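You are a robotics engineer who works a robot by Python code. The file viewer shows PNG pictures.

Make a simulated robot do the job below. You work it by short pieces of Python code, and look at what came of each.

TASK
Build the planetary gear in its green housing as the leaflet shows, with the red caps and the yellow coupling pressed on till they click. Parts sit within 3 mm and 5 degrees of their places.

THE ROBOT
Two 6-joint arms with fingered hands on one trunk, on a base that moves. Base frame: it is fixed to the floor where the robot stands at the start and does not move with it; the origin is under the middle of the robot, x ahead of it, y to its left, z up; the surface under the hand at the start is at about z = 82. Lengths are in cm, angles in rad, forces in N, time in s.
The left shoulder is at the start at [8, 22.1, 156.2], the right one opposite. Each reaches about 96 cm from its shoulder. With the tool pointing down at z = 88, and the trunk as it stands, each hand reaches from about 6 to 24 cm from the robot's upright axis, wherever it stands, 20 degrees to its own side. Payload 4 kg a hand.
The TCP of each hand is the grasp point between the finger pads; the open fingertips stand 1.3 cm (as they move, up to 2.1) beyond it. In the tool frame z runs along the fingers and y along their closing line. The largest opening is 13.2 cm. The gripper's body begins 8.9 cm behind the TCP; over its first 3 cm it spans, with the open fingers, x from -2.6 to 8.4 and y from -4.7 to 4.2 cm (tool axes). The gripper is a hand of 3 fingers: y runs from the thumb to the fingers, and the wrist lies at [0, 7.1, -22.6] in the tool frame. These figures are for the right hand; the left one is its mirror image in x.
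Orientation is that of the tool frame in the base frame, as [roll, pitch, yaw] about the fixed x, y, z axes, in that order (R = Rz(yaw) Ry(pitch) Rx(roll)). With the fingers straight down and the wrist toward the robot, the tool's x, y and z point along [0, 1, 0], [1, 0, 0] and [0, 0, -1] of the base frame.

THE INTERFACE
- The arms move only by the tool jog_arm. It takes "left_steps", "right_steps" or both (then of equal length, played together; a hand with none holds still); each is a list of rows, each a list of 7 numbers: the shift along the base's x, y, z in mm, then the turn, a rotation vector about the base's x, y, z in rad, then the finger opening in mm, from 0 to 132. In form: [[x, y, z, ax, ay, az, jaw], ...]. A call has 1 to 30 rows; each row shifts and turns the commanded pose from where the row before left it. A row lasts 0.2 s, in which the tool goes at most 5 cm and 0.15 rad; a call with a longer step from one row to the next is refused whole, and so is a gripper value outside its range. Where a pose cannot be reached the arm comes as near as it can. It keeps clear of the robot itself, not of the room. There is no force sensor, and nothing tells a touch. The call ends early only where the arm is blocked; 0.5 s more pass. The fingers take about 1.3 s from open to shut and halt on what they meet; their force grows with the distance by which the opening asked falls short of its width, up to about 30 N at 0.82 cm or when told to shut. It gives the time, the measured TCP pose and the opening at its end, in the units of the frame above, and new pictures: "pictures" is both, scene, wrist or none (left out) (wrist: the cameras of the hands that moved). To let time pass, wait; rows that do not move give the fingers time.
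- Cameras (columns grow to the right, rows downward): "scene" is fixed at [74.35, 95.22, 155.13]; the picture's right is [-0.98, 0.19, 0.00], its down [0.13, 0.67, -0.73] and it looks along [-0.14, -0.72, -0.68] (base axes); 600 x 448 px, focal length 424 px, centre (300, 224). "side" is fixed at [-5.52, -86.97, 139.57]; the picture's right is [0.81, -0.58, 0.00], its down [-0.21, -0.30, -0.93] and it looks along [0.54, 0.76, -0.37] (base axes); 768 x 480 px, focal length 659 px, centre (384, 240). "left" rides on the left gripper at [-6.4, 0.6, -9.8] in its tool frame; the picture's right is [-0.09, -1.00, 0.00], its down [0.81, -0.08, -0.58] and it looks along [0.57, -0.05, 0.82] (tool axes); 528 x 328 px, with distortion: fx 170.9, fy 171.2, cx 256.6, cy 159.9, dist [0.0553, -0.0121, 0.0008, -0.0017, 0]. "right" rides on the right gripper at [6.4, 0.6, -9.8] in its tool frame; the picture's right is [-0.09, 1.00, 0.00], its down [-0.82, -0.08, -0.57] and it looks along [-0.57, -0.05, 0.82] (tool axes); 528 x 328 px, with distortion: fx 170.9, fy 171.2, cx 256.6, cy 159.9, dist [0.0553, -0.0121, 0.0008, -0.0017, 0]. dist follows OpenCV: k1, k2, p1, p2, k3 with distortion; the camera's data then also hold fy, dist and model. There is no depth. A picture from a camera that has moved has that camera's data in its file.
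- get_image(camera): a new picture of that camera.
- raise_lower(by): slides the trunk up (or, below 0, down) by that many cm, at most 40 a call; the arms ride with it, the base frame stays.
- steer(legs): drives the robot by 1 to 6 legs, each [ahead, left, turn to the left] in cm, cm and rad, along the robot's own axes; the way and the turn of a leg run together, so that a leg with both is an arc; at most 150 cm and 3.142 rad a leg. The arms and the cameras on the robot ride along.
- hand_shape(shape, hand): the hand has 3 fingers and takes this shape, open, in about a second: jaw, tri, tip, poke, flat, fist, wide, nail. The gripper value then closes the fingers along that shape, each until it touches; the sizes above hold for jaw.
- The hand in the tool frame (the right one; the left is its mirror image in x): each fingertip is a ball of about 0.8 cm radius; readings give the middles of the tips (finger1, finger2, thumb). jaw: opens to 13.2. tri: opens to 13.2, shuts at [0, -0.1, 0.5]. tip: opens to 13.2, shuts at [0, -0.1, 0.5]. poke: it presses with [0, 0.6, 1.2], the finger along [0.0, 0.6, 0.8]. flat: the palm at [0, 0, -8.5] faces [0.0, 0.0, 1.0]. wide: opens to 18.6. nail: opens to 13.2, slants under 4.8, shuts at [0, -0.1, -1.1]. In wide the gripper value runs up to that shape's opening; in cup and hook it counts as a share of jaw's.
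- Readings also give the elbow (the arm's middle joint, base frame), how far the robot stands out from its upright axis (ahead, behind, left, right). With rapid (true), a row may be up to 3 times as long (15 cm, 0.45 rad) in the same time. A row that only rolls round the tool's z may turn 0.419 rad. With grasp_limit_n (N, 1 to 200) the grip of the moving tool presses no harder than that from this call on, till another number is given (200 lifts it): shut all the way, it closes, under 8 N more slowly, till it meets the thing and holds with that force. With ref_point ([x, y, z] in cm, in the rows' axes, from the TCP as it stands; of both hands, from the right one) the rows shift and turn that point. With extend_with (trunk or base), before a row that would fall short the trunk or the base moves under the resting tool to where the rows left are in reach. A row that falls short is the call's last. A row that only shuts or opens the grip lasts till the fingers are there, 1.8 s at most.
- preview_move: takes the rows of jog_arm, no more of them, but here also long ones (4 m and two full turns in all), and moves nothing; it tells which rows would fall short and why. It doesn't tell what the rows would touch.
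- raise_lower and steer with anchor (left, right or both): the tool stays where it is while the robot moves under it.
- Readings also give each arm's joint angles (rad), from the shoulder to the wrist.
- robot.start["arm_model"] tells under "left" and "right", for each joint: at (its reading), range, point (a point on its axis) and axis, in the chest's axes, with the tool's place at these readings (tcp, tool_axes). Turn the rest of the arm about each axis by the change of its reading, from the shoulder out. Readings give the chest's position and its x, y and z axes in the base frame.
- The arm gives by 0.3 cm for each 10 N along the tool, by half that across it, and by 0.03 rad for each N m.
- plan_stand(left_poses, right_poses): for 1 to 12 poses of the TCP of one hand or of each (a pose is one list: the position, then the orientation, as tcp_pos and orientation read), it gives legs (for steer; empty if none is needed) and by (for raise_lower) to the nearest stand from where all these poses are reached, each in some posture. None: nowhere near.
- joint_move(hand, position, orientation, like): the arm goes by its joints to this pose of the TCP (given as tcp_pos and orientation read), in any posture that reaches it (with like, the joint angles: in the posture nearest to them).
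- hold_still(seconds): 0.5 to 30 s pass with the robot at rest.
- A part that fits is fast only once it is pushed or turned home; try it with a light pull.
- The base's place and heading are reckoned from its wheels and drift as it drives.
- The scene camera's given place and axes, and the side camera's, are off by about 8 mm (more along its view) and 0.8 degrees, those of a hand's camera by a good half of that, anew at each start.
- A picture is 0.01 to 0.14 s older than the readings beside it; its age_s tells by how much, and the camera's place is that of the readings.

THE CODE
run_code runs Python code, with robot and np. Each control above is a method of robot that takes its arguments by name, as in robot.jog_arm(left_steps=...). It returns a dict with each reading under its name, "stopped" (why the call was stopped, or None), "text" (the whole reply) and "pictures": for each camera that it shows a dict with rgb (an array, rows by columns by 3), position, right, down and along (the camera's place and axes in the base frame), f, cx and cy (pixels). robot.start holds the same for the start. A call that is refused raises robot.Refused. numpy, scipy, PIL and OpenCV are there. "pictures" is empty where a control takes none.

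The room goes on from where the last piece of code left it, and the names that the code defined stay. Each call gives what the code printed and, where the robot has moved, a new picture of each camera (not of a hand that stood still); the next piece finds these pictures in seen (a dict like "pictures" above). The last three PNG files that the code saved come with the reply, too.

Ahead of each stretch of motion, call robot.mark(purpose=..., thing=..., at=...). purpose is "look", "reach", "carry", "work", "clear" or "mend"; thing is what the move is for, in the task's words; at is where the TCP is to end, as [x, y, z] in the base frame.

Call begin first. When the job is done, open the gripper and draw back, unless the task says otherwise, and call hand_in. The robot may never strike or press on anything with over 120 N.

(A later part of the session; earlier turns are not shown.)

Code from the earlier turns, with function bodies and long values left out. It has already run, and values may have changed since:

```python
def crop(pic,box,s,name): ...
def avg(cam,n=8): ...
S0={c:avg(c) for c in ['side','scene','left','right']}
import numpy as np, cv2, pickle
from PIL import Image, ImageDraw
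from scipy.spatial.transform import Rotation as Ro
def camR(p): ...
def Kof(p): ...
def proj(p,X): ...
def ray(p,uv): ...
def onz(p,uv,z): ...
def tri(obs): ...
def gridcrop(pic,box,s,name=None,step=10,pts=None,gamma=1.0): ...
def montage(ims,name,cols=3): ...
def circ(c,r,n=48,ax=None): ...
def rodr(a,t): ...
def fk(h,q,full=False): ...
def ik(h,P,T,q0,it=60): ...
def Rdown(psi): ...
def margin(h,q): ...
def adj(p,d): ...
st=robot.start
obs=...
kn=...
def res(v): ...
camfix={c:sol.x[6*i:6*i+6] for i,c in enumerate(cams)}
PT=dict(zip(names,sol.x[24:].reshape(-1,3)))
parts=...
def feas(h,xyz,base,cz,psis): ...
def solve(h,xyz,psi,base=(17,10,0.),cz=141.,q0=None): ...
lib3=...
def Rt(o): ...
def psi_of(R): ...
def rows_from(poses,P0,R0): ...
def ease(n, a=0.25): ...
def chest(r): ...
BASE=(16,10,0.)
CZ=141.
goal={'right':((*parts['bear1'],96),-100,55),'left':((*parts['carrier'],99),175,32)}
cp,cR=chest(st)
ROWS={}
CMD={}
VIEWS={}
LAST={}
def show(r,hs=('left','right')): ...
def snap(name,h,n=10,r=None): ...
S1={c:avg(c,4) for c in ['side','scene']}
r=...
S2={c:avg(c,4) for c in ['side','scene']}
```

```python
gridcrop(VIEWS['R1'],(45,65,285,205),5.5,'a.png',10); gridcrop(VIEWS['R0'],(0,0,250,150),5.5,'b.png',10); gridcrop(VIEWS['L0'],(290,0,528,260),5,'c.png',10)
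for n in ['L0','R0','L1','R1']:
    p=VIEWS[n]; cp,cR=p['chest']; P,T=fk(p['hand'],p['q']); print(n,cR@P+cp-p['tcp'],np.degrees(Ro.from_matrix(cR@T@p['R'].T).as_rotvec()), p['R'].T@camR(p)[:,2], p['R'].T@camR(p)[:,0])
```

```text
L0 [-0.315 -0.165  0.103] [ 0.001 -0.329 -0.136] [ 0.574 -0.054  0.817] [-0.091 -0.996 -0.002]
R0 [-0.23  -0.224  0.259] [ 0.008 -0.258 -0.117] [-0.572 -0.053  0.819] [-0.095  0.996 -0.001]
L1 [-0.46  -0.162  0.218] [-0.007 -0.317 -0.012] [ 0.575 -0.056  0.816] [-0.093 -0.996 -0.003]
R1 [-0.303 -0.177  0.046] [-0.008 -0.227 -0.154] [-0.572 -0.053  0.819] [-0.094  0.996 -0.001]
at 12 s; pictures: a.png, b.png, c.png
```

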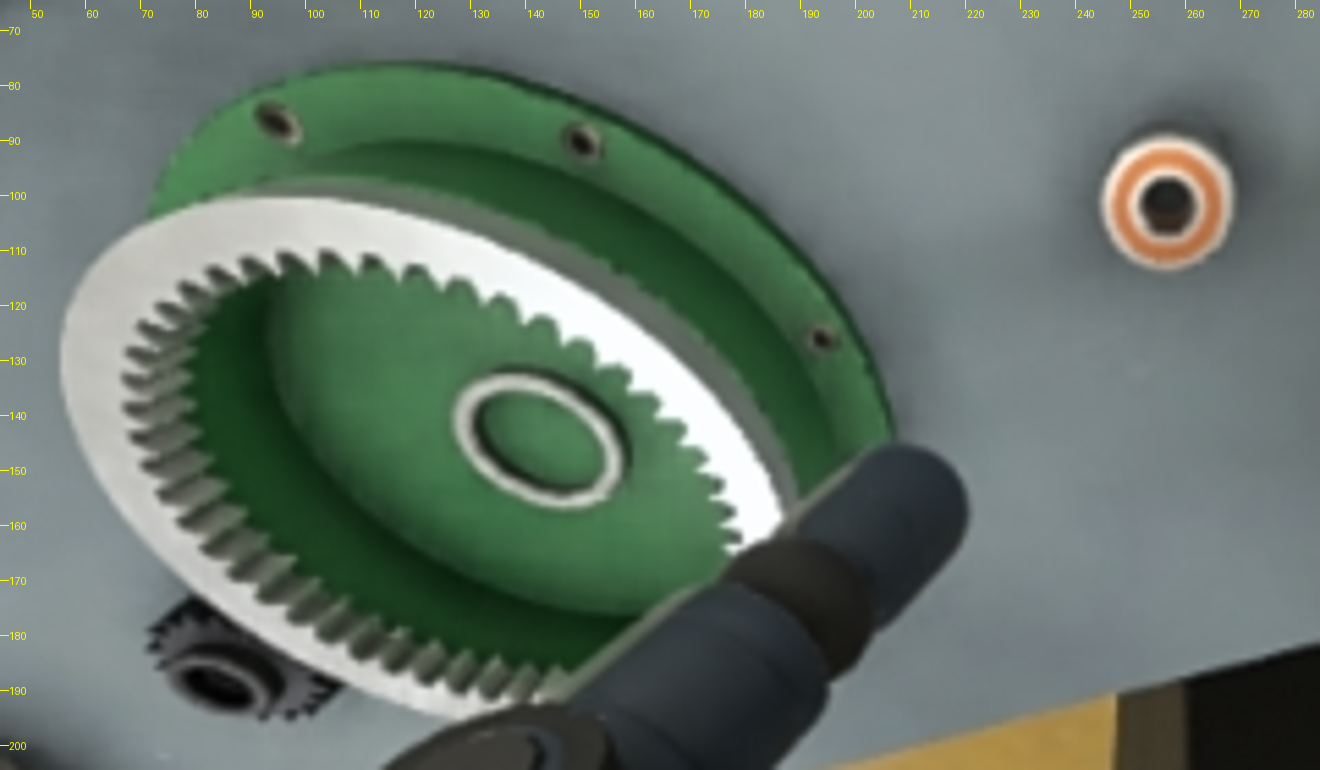

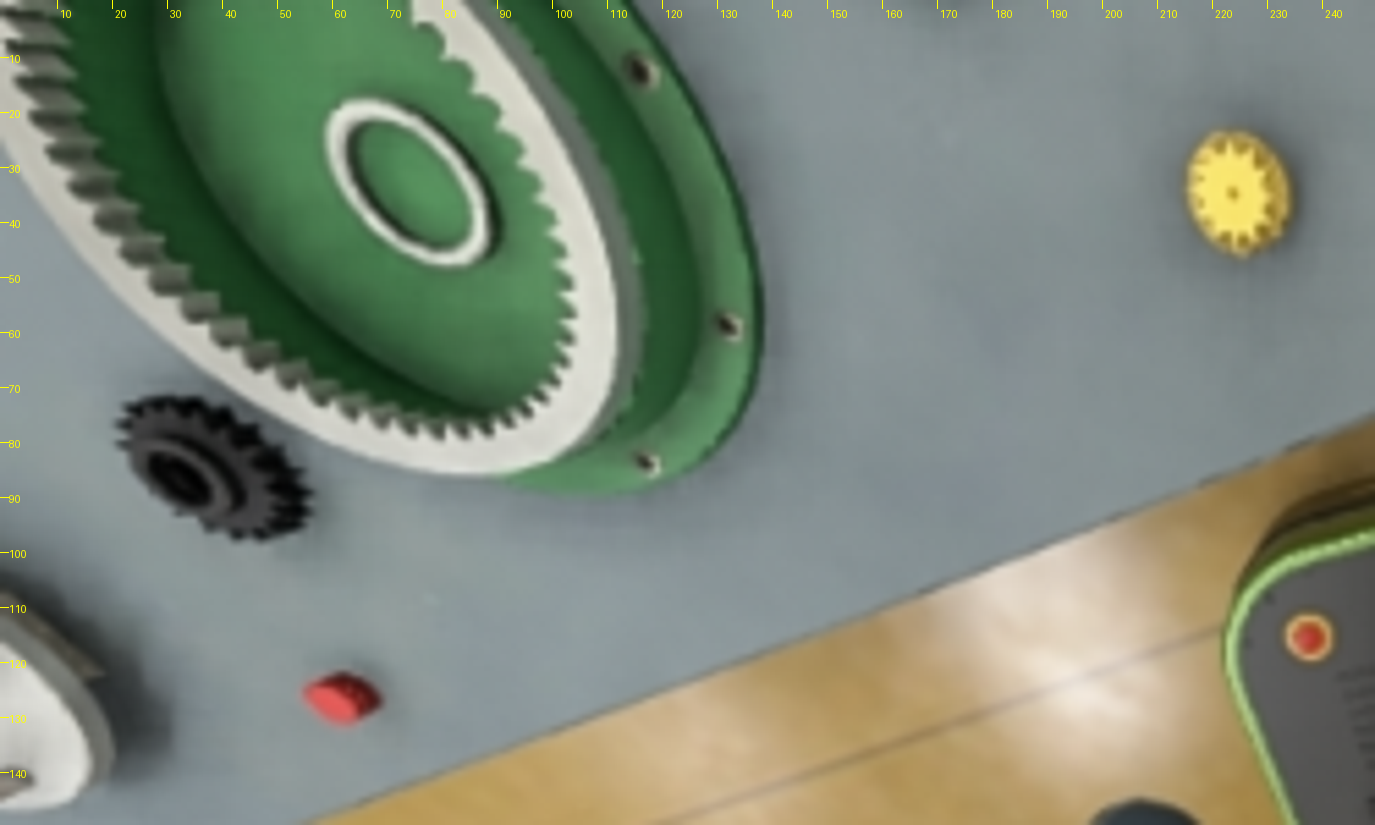

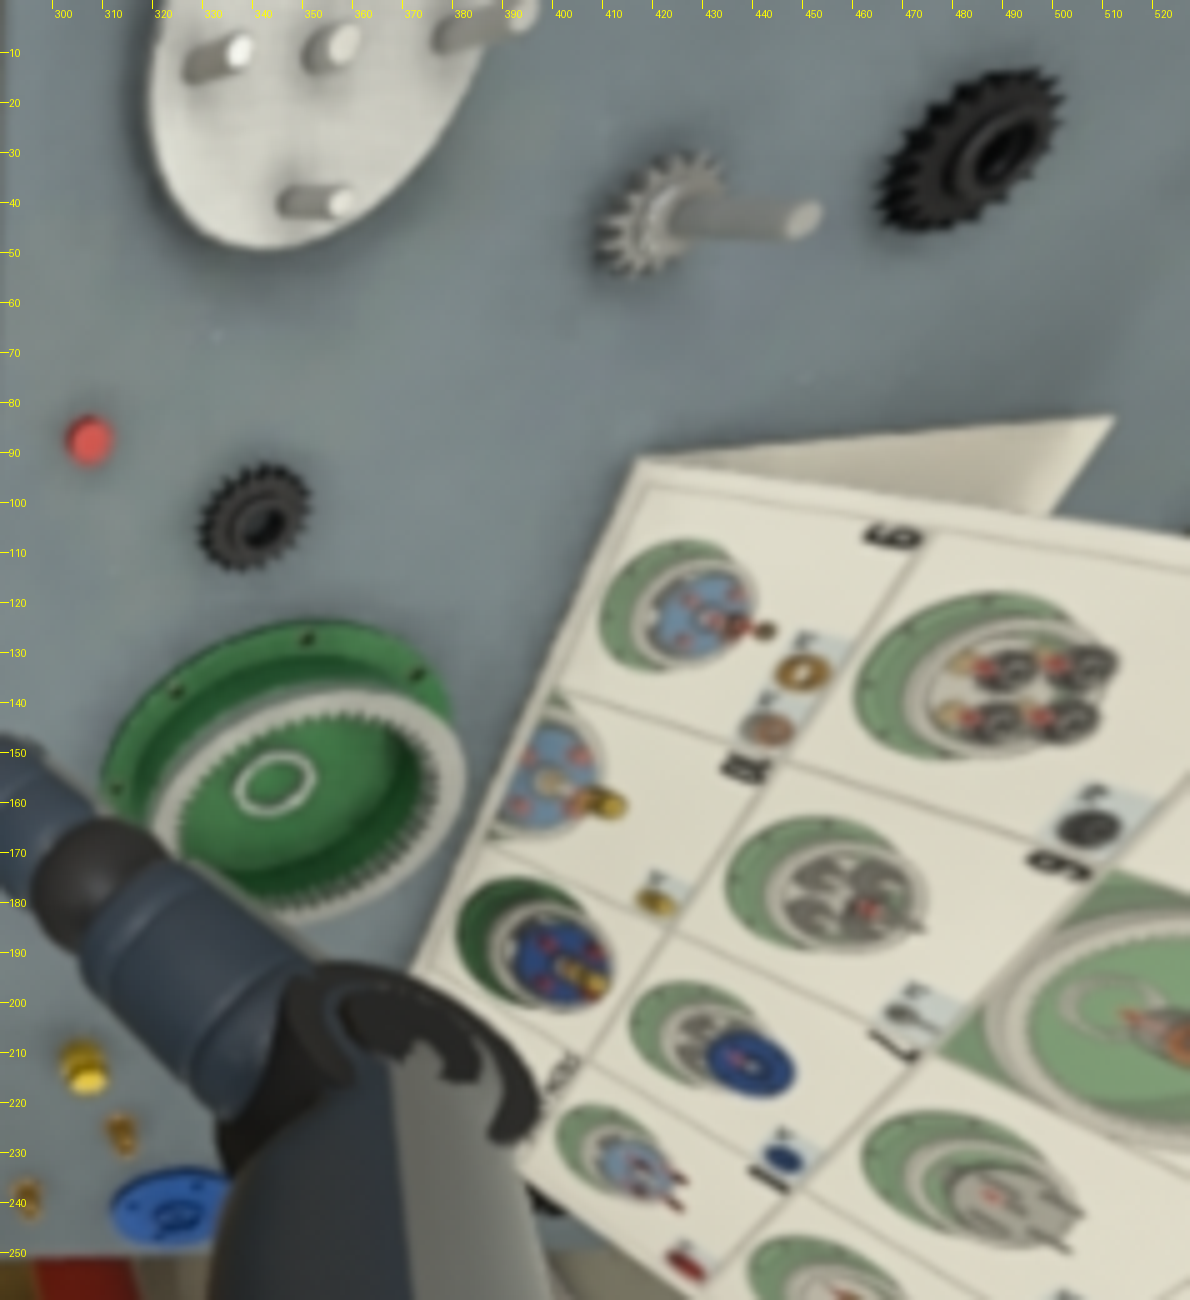

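```python
lib4=r'''
from scipy.ndimage import map_coordinates, gaussian_filter1d
class Trk:
    def __init__(s,d): s.d=d; s.k=set()
    def __getitem__(s,k):
        if isinstance(k,str): s.k.add(k); return s.d[k]
        return k
class Get:
    def __init__(s,d): s.d=d
    def __getitem__(s,k): return s.d[k] if isinstance(k,str) else k
def par(n,v,sig=None):
    PAR[n]=float(v)
    if sig is not None: PRI[n]=(float(v),sig)
def rv(v):
    t=np.sqrt(v[0]**2+v[1]**2+v[2]**2)
    return np.eye(3) if t<1e-12 else rodr(np.array(v)/t,t)
def he_nom(h):
    s=1 if h=='right' else -1
    al=np.array([-s*0.5730,-0.0535,0.8178]); ri=np.array([-0.0930,s*0.9957,-0.0009]); ri-=al*(ri@al)/(al@al)
    al/=np.linalg.norm(al); ri/=np.linalg.norm(ri)
    return np.array([s*6.4,0.6,-9.8]),np.c_[ri,np.cross(al,ri),al]
def addview(n,old=False):
    p=VIEWS[n]; p['old']=old
    if 'hand' in p:
        t,R=he_nom(p['hand']); Rc=camR(p)@R.T
        Rm=Ro.from_matrix([Rc,p['R']]).mean().as_matrix()
        p['T0']=((p['tcp']+p['position']-Rm@t)/2,Rm)
        for i in range(3): par('%s.t%d'%(n,i),0,0.075); par('%s.r%d'%(n,i),0,0.0015)
    else:
        p['T0']=(np.array(p['position']),Ro.from_matrix(camR(p)).as_matrix())
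        for i in range(3): par('%s.t%d'%(n,i),0,0.8); par('%s.r%d'%(n,i),0,0.012)
def tool(n,P=None):
    P=P or Get(PAR); p=VIEWS[n]; t,R=p['T0']
    t=t+[P['%s.t%d'%(n,i)] for i in range(3)]; R=rv([P['%s.r%d'%(n,i)] for i in range(3)])@R
    if p['old']:
        Z=rv([0,0,P['old.a']]); c=np.array([16.,10,0]); t=Z@(t-c)+c+[P['old.x'],P['old.y'],0]; R=Z@R
    return t,R
def he(h,P=None):
    P=P or Get(PAR); a,B=he_nom(h)
    return a+[P['%s.t%d'%(h,i)] for i in range(3)], rv([P['%s.r%d'%(h,i)] for i in range(3)])@B
def cam(n,P=None):
    P=P or Get(PAR); p=VIEWS[n]; t,R=tool(n,P)
    if 'hand' in p:
        a,B=he(p['hand'],P); t=t+R@a; R=R@B
    q={k:p[k] for k in ('f','fy','cx','cy','dist','rgb') if k in p}
    q['cx']=q['cx']+(P['pp'] if 'hand' not in p else 0); q['cy']=q['cy']+(P['pp'] if 'hand' not in p else 0)
    q['position']=t; q['right'],q['down'],q['along']=R.T
    return q
def C(x,y,z,r):
    def f(P,t): return np.c_[P[x]+P[r]*np.cos(t),P[y]+P[r]*np.sin(t),P[z]+0*t]
    return f
def PTf(x,y,z): return lambda P: np.array([P[x],P[y],P[z]])
def addpt(view,f,uv,sig=0.4,key=None):
    uv=np.array(uv,float)
    OBS[key or (view,'pt',len(OBS))]=dict(view=view,fn=lambda P:(proj(cam(view,P),f(P))[0]-uv)/sig,uv=uv[None])
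KEYS={'lum':(.3,.5,.2),'red':(1,-.5,-.5),'green':(-.5,1,-.5),'orange':(1,0,-1),'blue':(-1,0,1),'yellow':(.5,.5,-1)}
def finger_mask(view,grow=0.1):
    p=VIEWS[view]
    if 'hand' not in p: return None
    if 'mask' in p: return p['mask']
    a,B=he(p['hand']); q={k:p[k] for k in ('f','fy','cx','cy','dist')}; q['position']=a; q['right'],q['down'],q['along']=B.T
    vv,uu=np.mgrid[0:328,0:528]; rays=ray(q,np.c_[uu.ravel(),vv.ravel()]); M=np.zeros(len(rays),bool)
    for k,tip in enumerate(p['tips']):
        for c,r in finger_balls(tip,k):
            d=c-a; L=np.linalg.norm(d); M|=(rays@d/L>np.cos(np.arcsin(min(1,(r+grow)/L))))
    p['mask']=M.reshape(328,528); return p['mask']
def finger_balls(tip,k):
    s=1 if k<2 else -1; x=(np.sign(tip[0])*1.2 if k<2 else 0); T=np.array([x,tip[1],tip[2]]); M=np.array([x,s*FG[0],FG[1]])
    d=T-M; L=np.linalg.norm(d); l1,l2=FG[2],FG[3]; aa=(l1*l1-l2*l2+L*L)/(2*L); hh=np.sqrt(max(0,l1*l1-aa*aa))
    n=np.array([0,d[2],-d[1]])/L*s; K=M+d/L*aa+n*hh; out=[]
    for u in np.linspace(0,1,9): out.append((T+(K-T)*u,0.8+0.35*u))
    for u in np.linspace(0,1,9): out.append((K+(M-K)*u,1.2))
    return out
def addcirc(view,name,f,key='lum',pol=1,arc=None,n=40,w=2.0,sig=0.5,ming=4,mask=True):
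    EDG[(view,name)]=dict(f=f,key=key,pol=pol,arc=arc,n=n,w=w,sig=sig,ming=ming,mask=mask); detect(view,name)
def detect(view,name,w=None):
    E=EDG[(view,name)]; f=E['f']; P=Get(PAR); c=cam(view); w=w or E['w']
    t=np.linspace(0,2*np.pi,E['n'],endpoint=False); X=f(P,t); ctr=X.mean(0)
    if E['arc'] is not None:
        d=c['position']-ctr; e=X-ctr; a=(np.degrees(np.arctan2(e[:,1],e[:,0])-np.arctan2(d[1],d[0]))+180)%360-180
        lo,hi=E['arc']; t=t[(np.abs(a)>=lo)&(np.abs(a)<=hi)]
    u=proj(c,f(P,t)); tg=proj(c,f(P,t+1e-3))-u; tg/=np.linalg.norm(tg,axis=1)[:,None]; nr=np.c_[tg[:,1],-tg[:,0]]
    nr*=np.sign(((u-proj(c,ctr))*nr).sum(1))[:,None]
    img=c['rgb'].astype(float)@np.array(KEYS[E['key']]); H,W=img.shape
    s=np.arange(-w-1,w+1.01,0.2); keep=[];uv=[]; M=finger_mask(view) if E['mask'] else None
    for i in range(len(t)):
        if not(2<u[i,0]<W-3 and 2<u[i,1]<H-3): continue
        if M is not None and M[int(round(u[i,1])),int(round(u[i,0]))]: continue
        pr=0
        for o in (-.6,0,.6):
            q=u[i]+s[:,None]*nr[i]+o*tg[i]; pr=pr+map_coordinates(img,[q[:,1],q[:,0]],order=1,mode='nearest')/3
        g=-gaussian_filter1d(pr,2.5,order=1,mode='nearest')/0.2; g=g*E['pol'] if E['pol'] else np.abs(g)
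        k=5+np.argmax(g[5:-5])
        if k in(5,len(g)-6) or g[k]<E['ming']: continue
        dd=0.5*(g[k-1]-g[k+1])/(g[k-1]-2*g[k]+g[k+1]-1e-9)
        keep.append(i); uv.append(u[i]+(s[k]+0.2*dd)*nr[i])
    if not keep: OBS.pop((view,name),None); return
    tt=t[keep]; uv=np.array(uv); nn=nr[keep]; sig=E['sig']
    OBS[(view,name)]=dict(view=view,fn=lambda P:((proj(cam(view,P),f(P,tt))-uv)*nn).sum(1)/sig,uv=uv,sig=sig)
def fit(free=None,views=None,it=3,redetect=1,verbose=True):
    for rd in range(redetect):
        if rd>0:
            for (v,n) in list(EDG):
                if views is None or v in views: detect(v,n)
        obs={k:o for k,o in OBS.items() if views is None or o['view'] in views}
        for o in obs.values():
            if 'dep' not in o: T=Trk(PAR); o['fn'](T); o['dep']=sorted(T.k)
        names=sorted(set(k for o in obs.values() for k in o['dep'] if free is None or free(k))); ix={n:i for i,n in enumerate(names)}
        for k in range(it):
            A=np.zeros((len(names),)*2); b=np.zeros(len(names)); G=Get(PAR)
            for o in obs.values():
                r=np.atleast_1d(o['fn'](G)); dep=[d for d in o['dep'] if d in ix]
                if not dep: continue
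                J=np.zeros((len(r),len(dep)))
                for j,d in enumerate(dep):
                    v=PAR[d]; PAR[d]=v+1e-5; J[:,j]=(o['fn'](G)-r)/1e-5; PAR[d]=v
                wt=1/(1+(r/o.get('c',1.2))**2); ii=[ix[d] for d in dep]
                A[np.ix_(ii,ii)]+=J.T@(J*wt[:,None]); b[ii]-=J.T@(r*wt)
            for n in names:
                m,s=PRI.get(n,(PAR[n],3.)); A[ix[n],ix[n]]+=1/s**2; b[ix[n]]-=(PAR[n]-m)/s**2
            dx=np.linalg.solve(A,b)
            for n in names: PAR[n]+=dx[ix[n]]
    Cv=np.linalg.inv(A); SD.update({n:np.sqrt(Cv[ix[n],ix[n]]) for n in names})
    if verbose:
        for k,o in obs.items():
            r=np.atleast_1d(o['fn'](Get(PAR)))
            if 'sig' in o: 
                if verbose>1 or np.median(np.abs(r))*o['sig']>0.25: print(k,len(r),'med %.2f mean %.2f'%(np.median(np.abs(r))*o['sig'],np.median(r)*o['sig']))
            elif np.abs(r).max()>2: print(k,r.round(1))
def pp(*pre):
    print('  '.join('%s=%.3f(%.3f)'%(k,PAR[k],SD.get(k,-1)) for k in PAR if any(k.startswith(p) for p in pre)))
def overlay(view,box,s,name=None,extra=(),gamma=1.0,dots=True):
    c=cam(view); im=gridcrop(c,box,s,None,10,gamma=gamma); d=ImageDraw.Draw(im); T=lambda u:((u[0]+.5-box[0])*s,(u[1]+.5-box[1])*s)
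    for (v,n),E in EDG.items():
        if v==view:
            for u in proj(c,E['f'](Get(PAR),np.linspace(0,2*np.pi,120))): x,y=T(u); d.point((x,y),fill=(0,255,255)); d.point((x+1,y),fill=(0,255,255))
    if dots:
      for o in OBS.values():
        if o['view']==view:
            for u in o.get('uv',[]): x,y=T(u); d.ellipse([x-1,y-1,x+1,y+1],fill=(255,0,255))
    for X in extra:
        for u in proj(c,X): x,y=T(u); d.ellipse([x-1,y-1,x+1,y+1],fill=(255,255,0))
    if name: im.save(name)
    return im
'''
open('lib4.py','w').write(lib4); exec(lib4)
PAR={};PRI={};OBS={};EDG={};SD={}; FG=[2.6,-9.6,5.6,5.6]
for h in ['left','right']:
    for i in range(3): par('%s.t%d'%(h,i),0,0.35); par('%s.r%d'%(h,i),0,0.007)
par('old.x',0,1);par('old.y',0,1);par('old.a',0,0.02); par('pp',-0.5,0.01)
for h,n in [('left','Ls'),('right','Rs')]:
    p=dict(S0[h]); p.update(hand=h,tcp=np.array(st[h+'_tcp_pos']),R=Rt(st[h+'_orientation']),tips=np.array(st[h+'_fingertips'])); VIEWS[n]=p; addview(n,True)
VIEWS['scene']=dict(S1['scene']); VIEWS['side']=dict(S0['side'])
for n in ['L0','R0','scene','side']: addview(n,True)
for n in ['L1','R1']: addview(n)
for c in ['scene','side']:
    for i in range(3): PAR['%s.t%d'%(c,i)]=camfix[c][i]; PAR['%s.r%d'%(c,i)]=camfix[c][3+i]
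def P3(n,X):
    for a,v in zip('xyz',X): par(n+'.'+a,v)
    return PTf(n+'.x',n+'.y',n+'.z')
PF={n:P3(n,X) for n,X in PT.items()}
PF['bear2']=P3('bear2',(84.3,51.55,83.5)); PF['stub']=P3('stub',(46.9,54,86.7)); PF['pin4']=P3('pin4',(47.2,50,89.1)); PF['seat']=P3('seat',(55.5,23.9,83.2))
vm={'left':'Ls','right':'Rs','scene':'scene','side':'side'}
for n,c,uv in obs:
    if n in PF: addpt(vm[c],PF[n],uv,0.6,key=(vm[c],n))
more={'R1':dict(bear1=(256.7,101.3),bushB=(384.3,98.7),bushA=(452.3,125.2),bh2=(482.3,45.2),plC=(84.3,188.3),seat=(142.3,144.3)),
'R0':dict(coup=(223.7,34.7),capC=(60.5,126.7),plC=(32,86.7),seat=(73.7,32.7)),
'L0':dict(pin3=(337.3,9.7),stub=(358.3,8.5),pin4=(357.7,40),suntop=(450.3,43.3),capC=(307.7,87.7),plC=(342,105),plD=(489.5,29.7),seat=(344.5,156.2),coup=(307.3,215.3)),
'L1':dict(pin2=(249.7,69.2),pin3=(218.5,111),pin1=(287.8,106),pin4=(256,139),stub=(253.3,102.4),suntop=(369.7,143.3),plD=(427.7,115.3),plC=(272,181.7),bushD=(467.3,48),bear2=(516.5,111),seat=(289.3,225.2),bear1=(289,262.7)),
'Ls':dict(stub=(258,30.5)),'scene':dict(bear2=(215,357.5),seat=(329.7,234))}
for v,D in more.items():
    for n,uv in D.items(): addpt(v,PF[n],uv,0.5,key=(v,n))
for x,c,uv in kn:
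    addpt(c,(lambda x:lambda P:rv([0,0,P['old.a']])@(x-[16,10,0])+[16+P['old.x'],10+P['old.y'],0])(x),uv,1.0)
for o in OBS.values(): o['c']=3
fit(it=8); pp('left','right','old')
for n in PF: print(n,PF[n](PAR))
ims=[]
for v in ['R1','L1','Rs']:
    a=VIEWS[v]['rgb'].copy(); M=finger_mask(v).astype(np.uint8); e=cv2.morphologyEx(M,cv2.MORPH_GRADIENT,np.ones((2,2)))>0; a[e]=(255,0,255); ims.append(Image.fromarray(a))
montage(ims,'a.png',2)
```

```text
left.t0=-0.285(0.101)  left.r0=-0.001(0.002)  left.t1=-0.228(0.087)  left.r1=-0.001(0.003)  left.t2=0.119(0.156)  left.r2=0.001(0.002)  right.t0=0.135(0.158)  right.r0=0.003(0.003)  right.t1=-0.137(0.139)  right.r1=-0.002(0.005)  right.t2=-0.144(0.138)  right.r2=-0.004(0.002)  old.x=0.263(0.113)  old.y=0.209(0.154)  old.a=-0.000(0.002)
bear1 [57.441  5.684 83.574]
bh1 [ 59.698 -24.161  82.946]
bh2 [ 56.52  -19.513  83.039]
bh3 [ 61.194 -16.342  82.908]
bh4 [ 64.386 -21.015  82.888]
bushA [ 47.622 -18.662  84.262]
bushB [53.738 -9.643 84.278]
bushC [71.438 -9.888 84.239]
bushD [71.915 59.592 84.233]
capA [63.226 -9.784 83.175]
capB [90.781 -9.297 82.983]
capC [42.208 41.833 83.178]
capD [63.989 63.534 83.201]
coup [49.236 -0.78  84.715]
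hous_top [55.648 24.169 86.69 ]
lt1 [ 81.77   42.17  108.374]
lt2 [ 85.037   0.193 108.539]
pin1 [50.969 54.625 89.14 ]
pin2 [46.66  58.28  89.159]
pin3 [42.961 53.943 89.082]
plB [ 89.239 -16.108  83.932]
plC [50.5   38.291 84.063]
plD [72.376 51.453 83.914]
suntop [62.182 49.66  89.013]
tc [ 44.335 -30.19   81.723]
tc2 [35.328 75.088 81.78 ]
bear2 [84.482 52.06  83.703]
stub [46.981 54.276 86.775]
pin4 [47.325 50.285 89.055]
seat [55.557 23.98  83.532]
at 12 s; pictures: a.png
```

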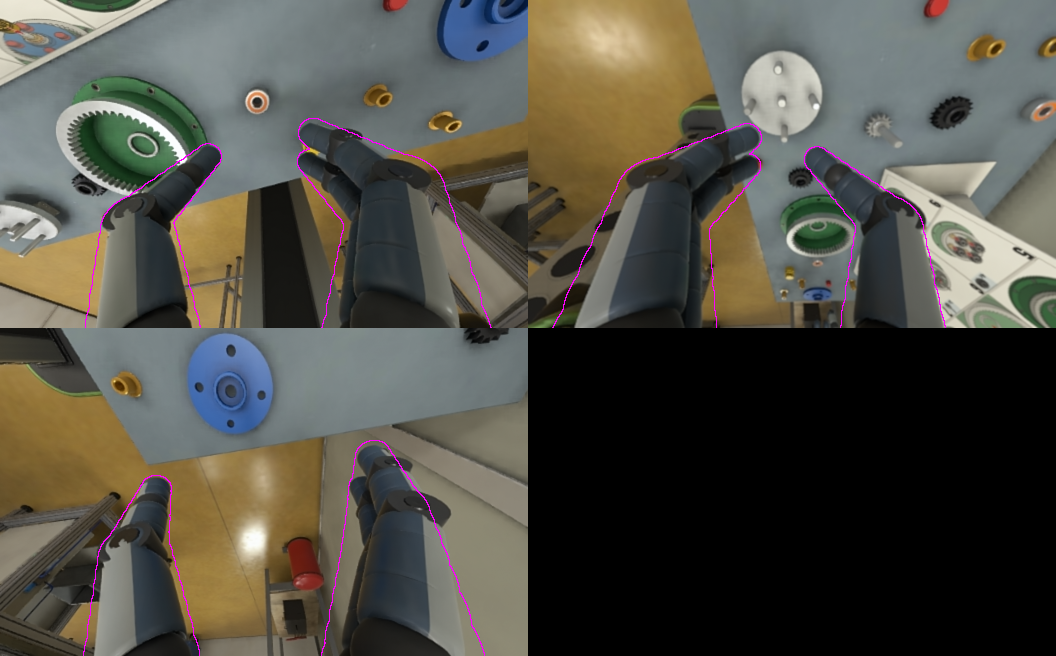

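```python
def addtips(view,which=(0,1,2),sig=0.6):
    p=VIEWS[view]; h=p['hand']
    for k in which:
        tip=p['tips'][k]; nm='%s.tip%d'%(view,k); par(nm,tip[1],0.06)
        x=np.sign(tip[0])*1.2 if k<2 else 0.; z=0.5 if k<2 else 0.4
        K=finger_balls(tip,k)[8][0]
        def f(P,t,nm=nm,x=x,z=z,K=K,k=k):
            a,B=he(h,P); c=np.array([x,P[nm],z]); d=c-a; L=np.linalg.norm(d); d/=L; r=P['tipr']
            e1=c-K; e1-=d*(e1@d); e1/=np.linalg.norm(e1); e2=np.cross(d,e1)
            tt=(t-np.pi)*0.5
            X=c-d*r*r/L+r*np.sqrt(1-r*r/L/L)*(np.cos(tt)[:,None]*e1+np.sin(tt)[:,None]*e2)
            T,R=tool(view,P); return X@R.T+T
        addcirc(view,'tip%d'%k,f,'lum',-1,n=14,w=2.5,sig=sig,mask=False)
par('tipr',0.78)
for v in ['Ls','Rs','L0','R0','L1','R1']: addtips(v,(0,2) if v in('Ls','Rs') else (0,1,2))
for k in [k for k in OBS if k[1]=='hous_top']: del OBS[k]
for n,v in dict(ring_z=86.7,ring_r=7.3,ring_zb=85.5,fl_r=9.3,fl_z=82.5,seat_ro=2.0,seat_ri=1.6,bear_r=1.55,bear_o=1.28,bear_i=0.75,disc_r=5.3,disc_z=85.2,tab=81.8).items(): par(n,v)
for v in ['R1','R0','L0','L1','scene','side']:
    addcirc(v,'ring',C('seat.x','seat.y','ring_z','ring_r'),'lum',1,n=72,w=3)
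    if v!='side':
        addcirc(v,'seato',C('seat.x','seat.y','seat.z','seat_ro'),'lum',1,n=24,w=1.5); addcirc(v,'seati',C('seat.x','seat.y','seat.z','seat_ri'),'lum',-1,n=24,w=1.5)
for v in ['Ls','L0','L1']: addcirc(v,'disc',C('stub.x','stub.y','disc_z','disc_r'),'lum',1,n=48,w=3)
addcirc('R1','b1',C('bear1.x','bear1.y','bear1.z','bear_r'),'lum',1,n=24); addcirc('R1','b1o',C('bear1.x','bear1.y','bear1.z','bear_o'),'orange',1,n=24);addcirc('R1','b1i',C('bear1.x','bear1.y','bear1.z','bear_i'),'orange',-1,n=16)
fit(it=3,redetect=3); pp('left','right','old'); pp('ring','seat','bear','disc','stub','tipr')
overlay('R1',(45,65,345,205),4.5,'a.png'); overlay('L1',(200,40,380,270),5,'b.png')
```

```text
('R1', 'seat') [0.8 2.1]
('Ls', 'tip0') 14 med 0.44 mean 0.30
('Rs', 'tip0') 14 med 0.52 mean 0.33
('Rs', 'tip2') 12 med 0.29 mean -0.29
('R0', 'tip1') 14 med 0.27 mean -0.03
('L1', 'tip0') 14 med 0.29 mean 0.29
('L1', 'tip1') 14 med 0.27 mean -0.02
('R1', 'tip0') 13 med 0.38 mean 0.14
('L0', 'seato') 24 med 0.31 mean -0.31
('L0', 'seati') 24 med 0.39 mean 0.39
('L1', 'seato') 15 med 0.35 mean -0.35
('L1', 'seati') 24 med 0.34 mean 0.34
('R0', 'tip0') 6 med 1.40 mean 1.40
left.t0=-0.301(0.029)  left.r0=-0.002(0.001)  left.t1=-0.256(0.031)  left.r1=-0.004(0.002)  left.t2=0.138(0.041)  left.r2=0.003(0.001)  right.t0=0.324(0.035)  right.r0=0.002(0.002)  right.t1=-0.223(0.035)  right.r1=-0.003(0.002)  right.t2=-0.083(0.040)  right.r2=-0.008(0.001)  old.x=0.351(0.077)  old.y=0.133(0.096)  old.a=0.001(0.002)
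bear1.x=57.512(0.071)  bear1.y=5.746(0.065)  bear1.z=83.524(0.096)  bear2.x=84.437(0.144)  bear2.y=52.106(0.103)  bear2.z=83.726(0.123)  stub.x=46.964(0.067)  stub.y=54.281(0.063)  stub.z=86.813(0.160)  seat.x=55.544(0.062)  seat.y=23.974(0.061)  seat.z=83.536(0.057)  tipr=0.820(0.007)  ring_z=86.993(0.054)  ring_r=7.608(0.011)  ring_zb=85.500(-1.000)  seat_ro=2.080(0.011)  seat_ri=1.606(0.010)  bear_r=1.555(0.015)  bear_o=1.317(0.014)  bear_i=0.871(0.017)  disc_r=5.373(0.020)  disc_z=85.075(0.098)
at 12 s; pictures: a.png, b.png
```

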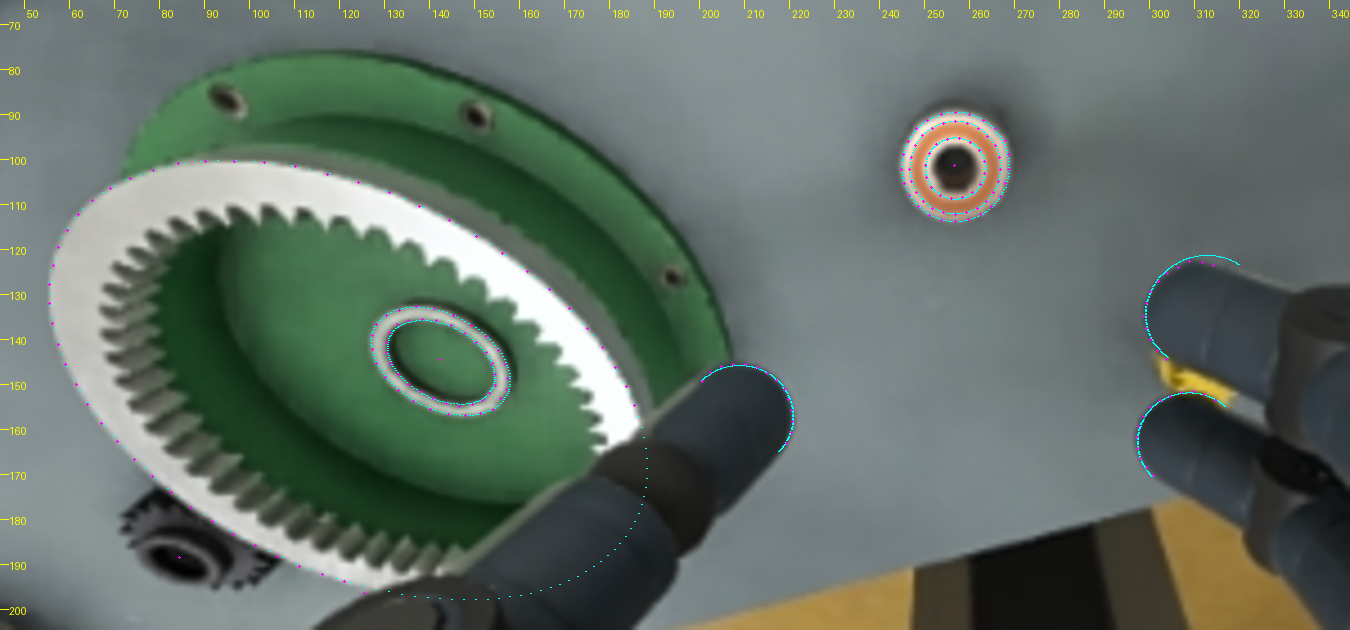

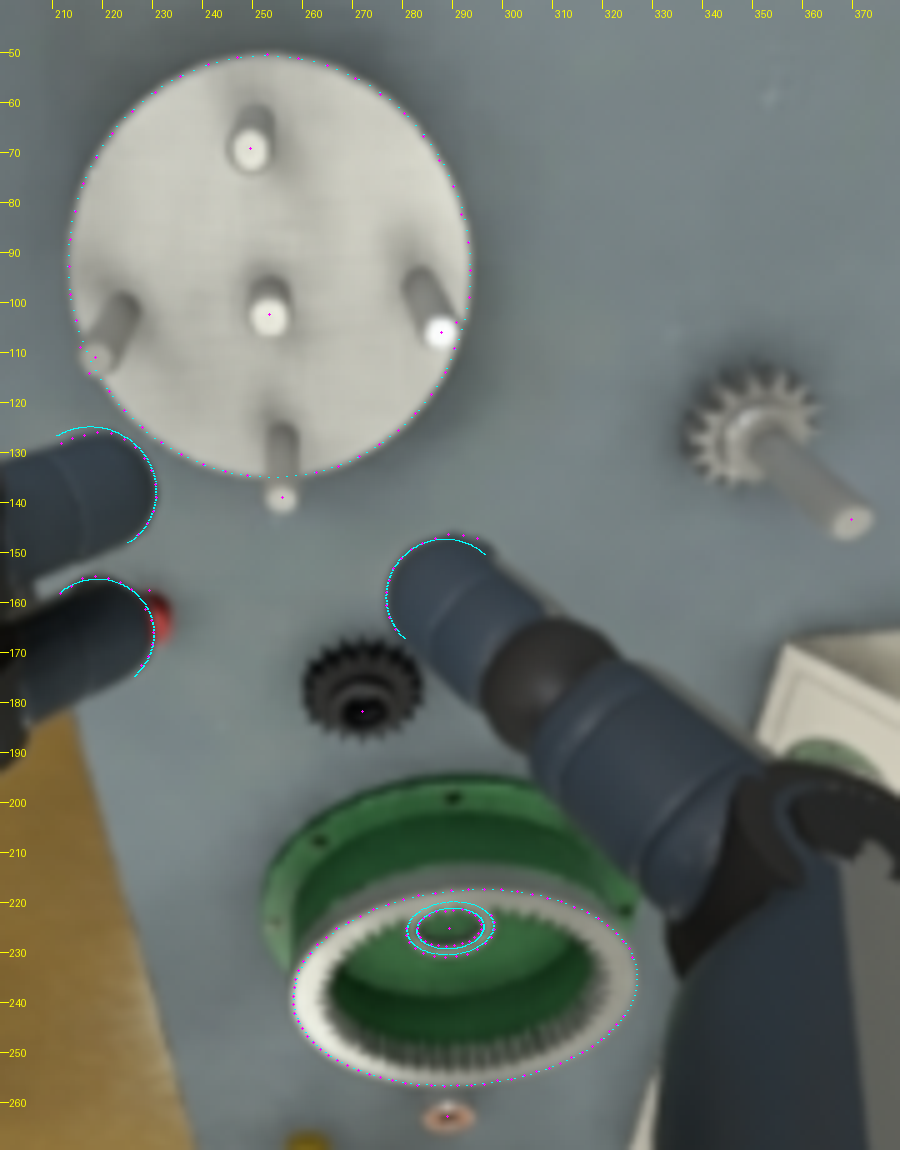

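```python
lib5=r'''
def plan(h,wps,acc=1.1):
    # wps: dicts p (true xyz), psi or R, jaw, v (cm/row on the leg that leads here), r (corner radius here)
    P0,R0,j0=CMD[h]; K=[dict(p=np.array(P0,float),R=R0,jaw=j0,r=0)]
    for w in wps:
        w=dict(w); w['p']=np.array(w['p'],float)-OFF[h] if 'p' in w else K[-1]['p']+np.array(w.get('d',(0,0,0)),float)
        if 'psi' in w: w['R']=rv(-ROFF[h])@Rdown(np.radians(w['psi']))
        w.setdefault('R',K[-1]['R']); w.setdefault('jaw',K[-1]['jaw']); w.setdefault('v',4.); w.setdefault('r',0); K.append(w)
    # state: xyz, rotation vector from R0 (scaled), jaw
    Sx=[np.r_[k['p'],Ro.from_matrix(k['R']@R0.T).as_rotvec()*28,k['jaw']] for k in K]
    L=lambda a,b:max(np.linalg.norm((a-b)[:6]),1e-6)
    pts=[Sx[0]]; vs=[K[1]['v']]
    for i in range(1,len(K)):
        a=pts[-1]; b=Sx[i]; r=K[i]['r'] if i<len(K)-1 else 0
        if r>0:
            r1=min(r,0.98*L(a,b)); r2=min(K[i].get('r2',r),0.5*L(b,Sx[i+1])); b1=b+(a-b)*r1/L(a,b); b2=b+(Sx[i+1]-b)*r2/L(b,Sx[i+1])
        else: b1=b
        for u in np.linspace(0,1,60)[1:]: pts.append(a+(b1-a)*u); vs.append(K[i]['v'])
        if r>0:
            for u in np.linspace(0,1,40)[1:]: pts.append((1-u)**2*b1+2*u*(1-u)*b+u*u*b2); vs.append(min(max(K[i]['v'],K[i+1]['v']),np.sqrt(1.3*acc*min(r1,r2))+.3))
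    pts=np.array(pts); ds=np.linalg.norm(np.diff(pts[:,:6],axis=0),axis=1)+1e-7; v=np.array(vs,float); v[0]=min(v[0],.4); v[-1]=min(v[-1],.25)
    for i in range(1,len(v)): v[i]=min(v[i],np.sqrt(v[i-1]**2+2*acc*ds[i-1]))
    for i in range(len(v)-2,-1,-1): v[i]=min(v[i],np.sqrt(v[i+1]**2+2*0.7*acc*ds[i]))
    t=np.r_[0,np.cumsum(ds/((v[1:]+v[:-1])/2))]; n=max(1,int(np.ceil(t[-1])))
    out=[]
    for tt in np.linspace(0,t[-1],n+1)[1:]:
        s=np.array([np.interp(tt,t,pts[:,k]) for k in range(7)]); out.append((s[:3],rv(s[3:6]/28)@R0,s[6]))
    return out
def run(paths,limit=None,preview=True):
    n=max(len(p) for p in paths.values()); kw={}
    for h,p in paths.items():
        p=list(p)+[p[-1]]*(n-len(p)); kw[h+'_steps']=rows_from(p,CMD[h][0],CMD[h][1]); paths[h]=p
    assert n<=30,n
    if preview:
        t=robot.preview_move(**kw)['text']
        if 'every row is in reach' not in t: print(t); raise RuntimeError('not in reach')
    if limit: kw['grasp_limit_n']=limit
    r=robot.jog_arm(**kw)
    for h,p in paths.items(): CMD[h]=[np.array(p[-1][0]),np.array(p[-1][1]),p[-1][2]]
    LAST['r']=r; print('rows',n,'t',r['time'],'stopped',r['stopped'],'chest',r['chest position'])
    if r['stopped']: print(r['text'])
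    for h in paths:
        R=Rt(r[h+'_orientation']); d=np.array(r[h+'_tcp_pos'])-CMD[h][0]-OFF[h]
        print(' ',h,r[h+'_tcp_pos'],'vs aim',d.round(2),'tilt',np.degrees(R[:2,2]).round(2),'psi %.1f'%psi_of(R),'w',r[h+'_width'],'tips',r[h+'_fingertips'])
    return r
def go(h,wps,limit=None,acc=1.1): return run({h:plan(h,wps,acc)},limit)
def grip(h,jaw,limit=None,extra=0):
    return run({h:[(CMD[h][0],CMD[h][1],jaw)]*(1+extra)},limit,preview=False)
def look(name,h,n=10):
    r=LAST['r']; p=avg(h,n); p['hand']=h; p['tcp']=np.array(r[h+'_tcp_pos']); p['R']=Rt(r[h+'_orientation']); p['cmd']=[np.array(CMD[h][0]),np.array(CMD[h][1]),CMD[h][2]]
    p['q']=r[h+'_joint angles']; p['chest']=chest(r); p['tips']=np.array(r[h+'_fingertips']); p['w']=r[h+'_width']
    VIEWS[name]=p; pickle.dump(p,open('v_%s.pkl'%name,'wb')); addview(name); return p
def setoff(name,rot=False):
    p=VIEWS[name]; h=p['hand']; t,R=tool(name); OFF[h]=t-p['cmd'][0]; e=Ro.from_matrix(R@p['cmd'][1].T).as_rotvec()
    if rot: ROFF[h]=e
    print(name,'tool',t,'psi %.2f'%psi_of(R),'tilt',np.degrees(R[:2,2]).round(2),'OFF',OFF[h],'rot off',np.degrees(e).round(2))
def ydir(psi): return np.array([np.cos(np.radians(psi)),np.sin(np.radians(psi)),0])
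def voff(r):
    a=r+0.8; return (a-np.sqrt(max(a*a-1.44,0.3)))/2-0.05
def XYZ(n): return np.array([PAR[n+'.x'],PAR[n+'.y'],PAR[n+'.z']])
'''
open('lib5.py','w').write(lib5); exec(lib5)
OFF={};ROFF={'left':np.zeros(3),'right':np.zeros(3)}
setoff('R1',True); setoff('L1',True)
g=XYZ('bear1')-voff(1.5)*ydir(-95); g[2]=83.55
robot.mark(purpose='reach',thing='first bearing',at=list(g))
r=go('right',[dict(p=g+[0,0,3],psi=-95,jaw=44,v=3),dict(p=g,v=1.2)])
look('R2','right'); gridcrop(VIEWS['R2'],(170,80,350,220),6,'a.png',10)
```

```text
R1 tool [57.592  5.539 96.356] psi -99.93 tilt [-0.08 -0.12] OFF [0.292 0.139 0.316] rot off [-0.12  0.08  0.07]
L1 tool [47.16  54.098 99.22 ] psi 175.17 tilt [-0.04  0.15] OFF [0.26  0.098 0.18 ] rot off [0.15 0.04 0.17]
rows 9 t 14.7 stopped None chest [16.88, 10.26, 141.06]
  right [57.53, 5.73, 83.41] vs aim [ 0.01 -0.13 -0.14] tilt [0.06 0.03] psi -94.9 w 4.47 tips [[1.12, 3.05, 0.45], [-1.22, 2.95, 0.49], [0.06, -3.05, 0.36]]
at 15 s; pictures: scene, right, side, a.png
```

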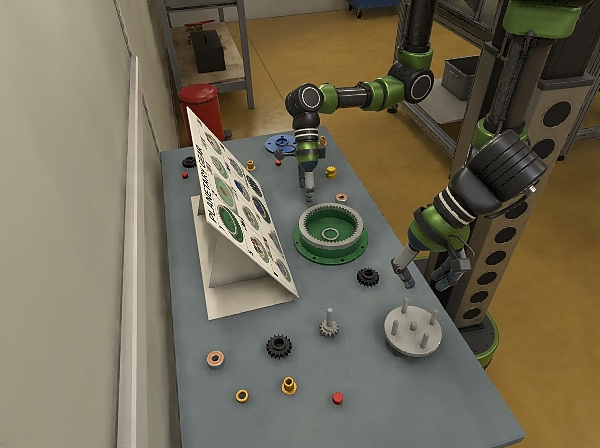

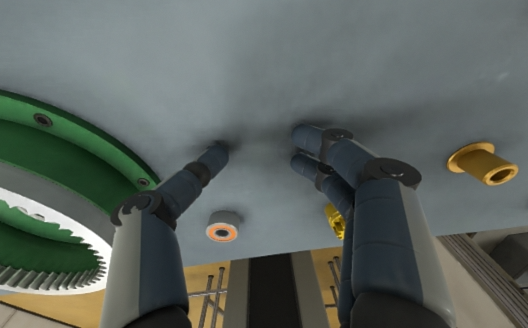

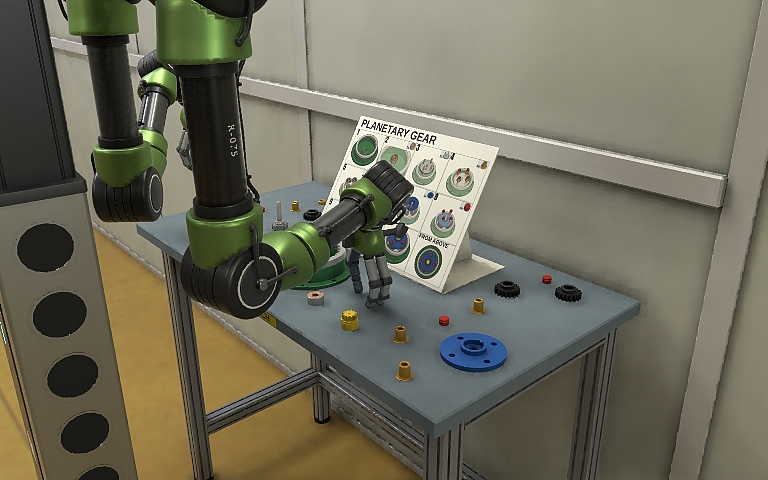

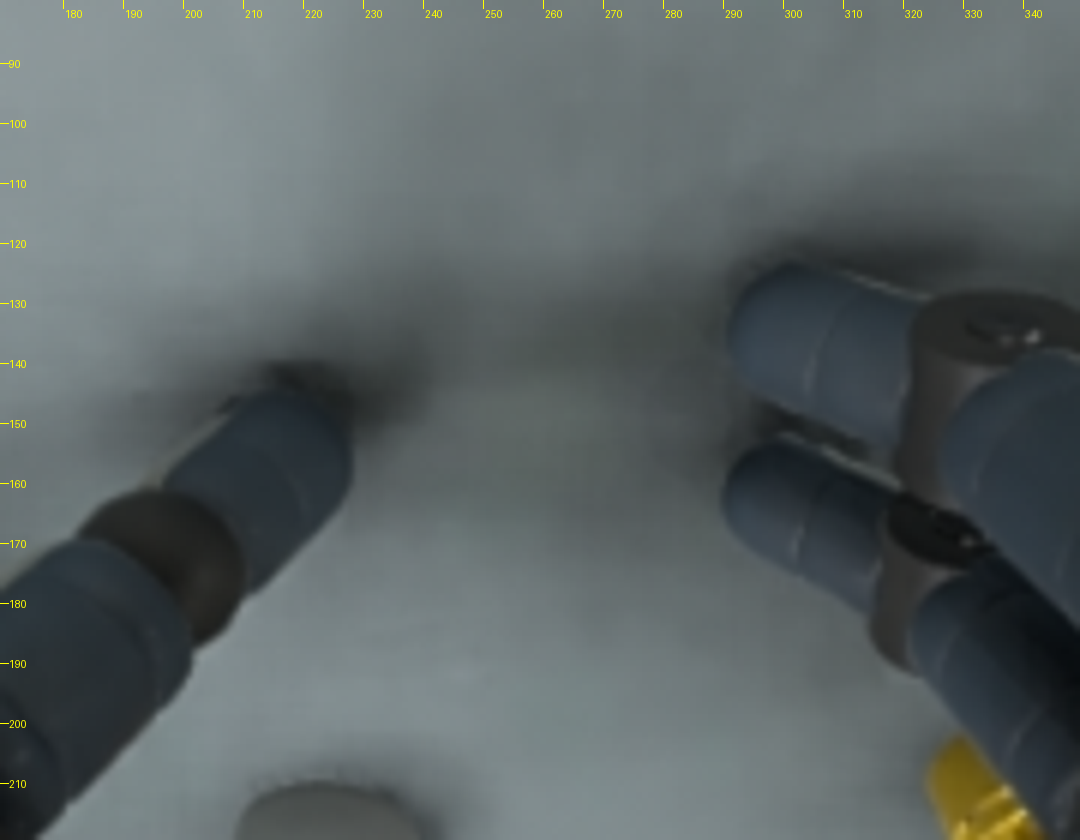

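```python
print(LAST['r']['text'])
save=CMD['right']; CMD['right']=VIEWS['R1']['cmd']
print(np.array(rows_from(plan('right',[dict(p=g+[0,0,3],psi=-95,jaw=44,v=3),dict(p=g,v=1.2)]),CMD['right'][0],CMD['right'][1]))); CMD['right']=save
S3={c:avg(c,4) for c in ['side','scene']}
gridcrop(VIEWS['R2'],(0,80,528,310),2.6,'a.png',20)
montage([gridcrop(S2['scene'],(260,130,400,280),4),gridcrop(S3['scene'],(260,130,400,280),4),gridcrop(S2['side'],(290,260,430,390),4),gridcrop(S3['side'],(290,260,430,390),4)],'b.png',2)
print(onz(cam('R2'),(222,233),83.52), onz(cam('scene'),(341.5,196.5),83.52),onz(cam('side'),(316,294.5),83.52))
```

```text
time: 14.7
left_tcp_pos: [47.3, 54.13, 99.14]
left_orientation: [3.14, 0.003, -1.657]
left_width: 3.32
left_shape: jaw
left_fingertips: [[-1.17, 2.4, 0.53], [1.16, 2.42, 0.55], [-0.04, -2.49, 0.37]]
left_joint angles: [0.969, -0.155, 0.0, 2.4, 0.611, -1.801, 2.368]
left_elbow: [23.56, 30.4, 103.53]
right_tcp_pos: [57.53, 5.73, 83.41]
right_orientation: [-3.141, -0.001, -0.085]
right_width: 4.47
right_shape: jaw
right_fingertips: [[1.12, 3.05, 0.45], [-1.22, 2.95, 0.49], [0.06, -3.05, 0.36]]
right_joint angles: [-0.316, -0.113, 0.0, 1.874, 0.637, -1.468, 2.002]
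right_elbow: [24.24, -12.14, 103.49]
right joints allow a turn about the tool's z of: [0.873, -0.873]
trunk travel left (down, up): [-66.3, 17.7]
robot x, y, heading: [16.54, 10.34, -0.001]
stands out: [49.8, 29.0, 52.8, 31.0]
chest position: [16.88, 10.26, 141.06]
chest axes: [[1.0, 0.0002, -0.0012], [-0.0002, 1.0, -0.0006], [0.0012, 0.0006, 1.0]]
[[ -0.056   0.258  -7.772   0.     -0.      0.007  54.128]
 [ -0.117   0.541 -16.297   0.     -0.      0.014  52.3  ]
 [ -0.174   0.807 -24.3     0.     -0.      0.021  49.574]
 [ -0.169   0.785 -23.62    0.     -0.      0.021  46.925]
 [ -0.127   0.587 -17.668   0.     -0.      0.015  44.943]
 [ -0.06    0.279 -12.04    0.     -0.      0.007  44.   ]
 [  0.      0.    -10.742   0.      0.      0.     44.   ]
 [  0.      0.    -10.296   0.      0.      0.     44.   ]
 [  0.      0.     -5.326   0.      0.      0.     44.   ]]
[[49.254 10.864 83.52 ]] [[49.158 10.795 83.52 ]] [[49.587 11.019 83.52 ]]
at 15 s; pictures: a.png, b.png
```

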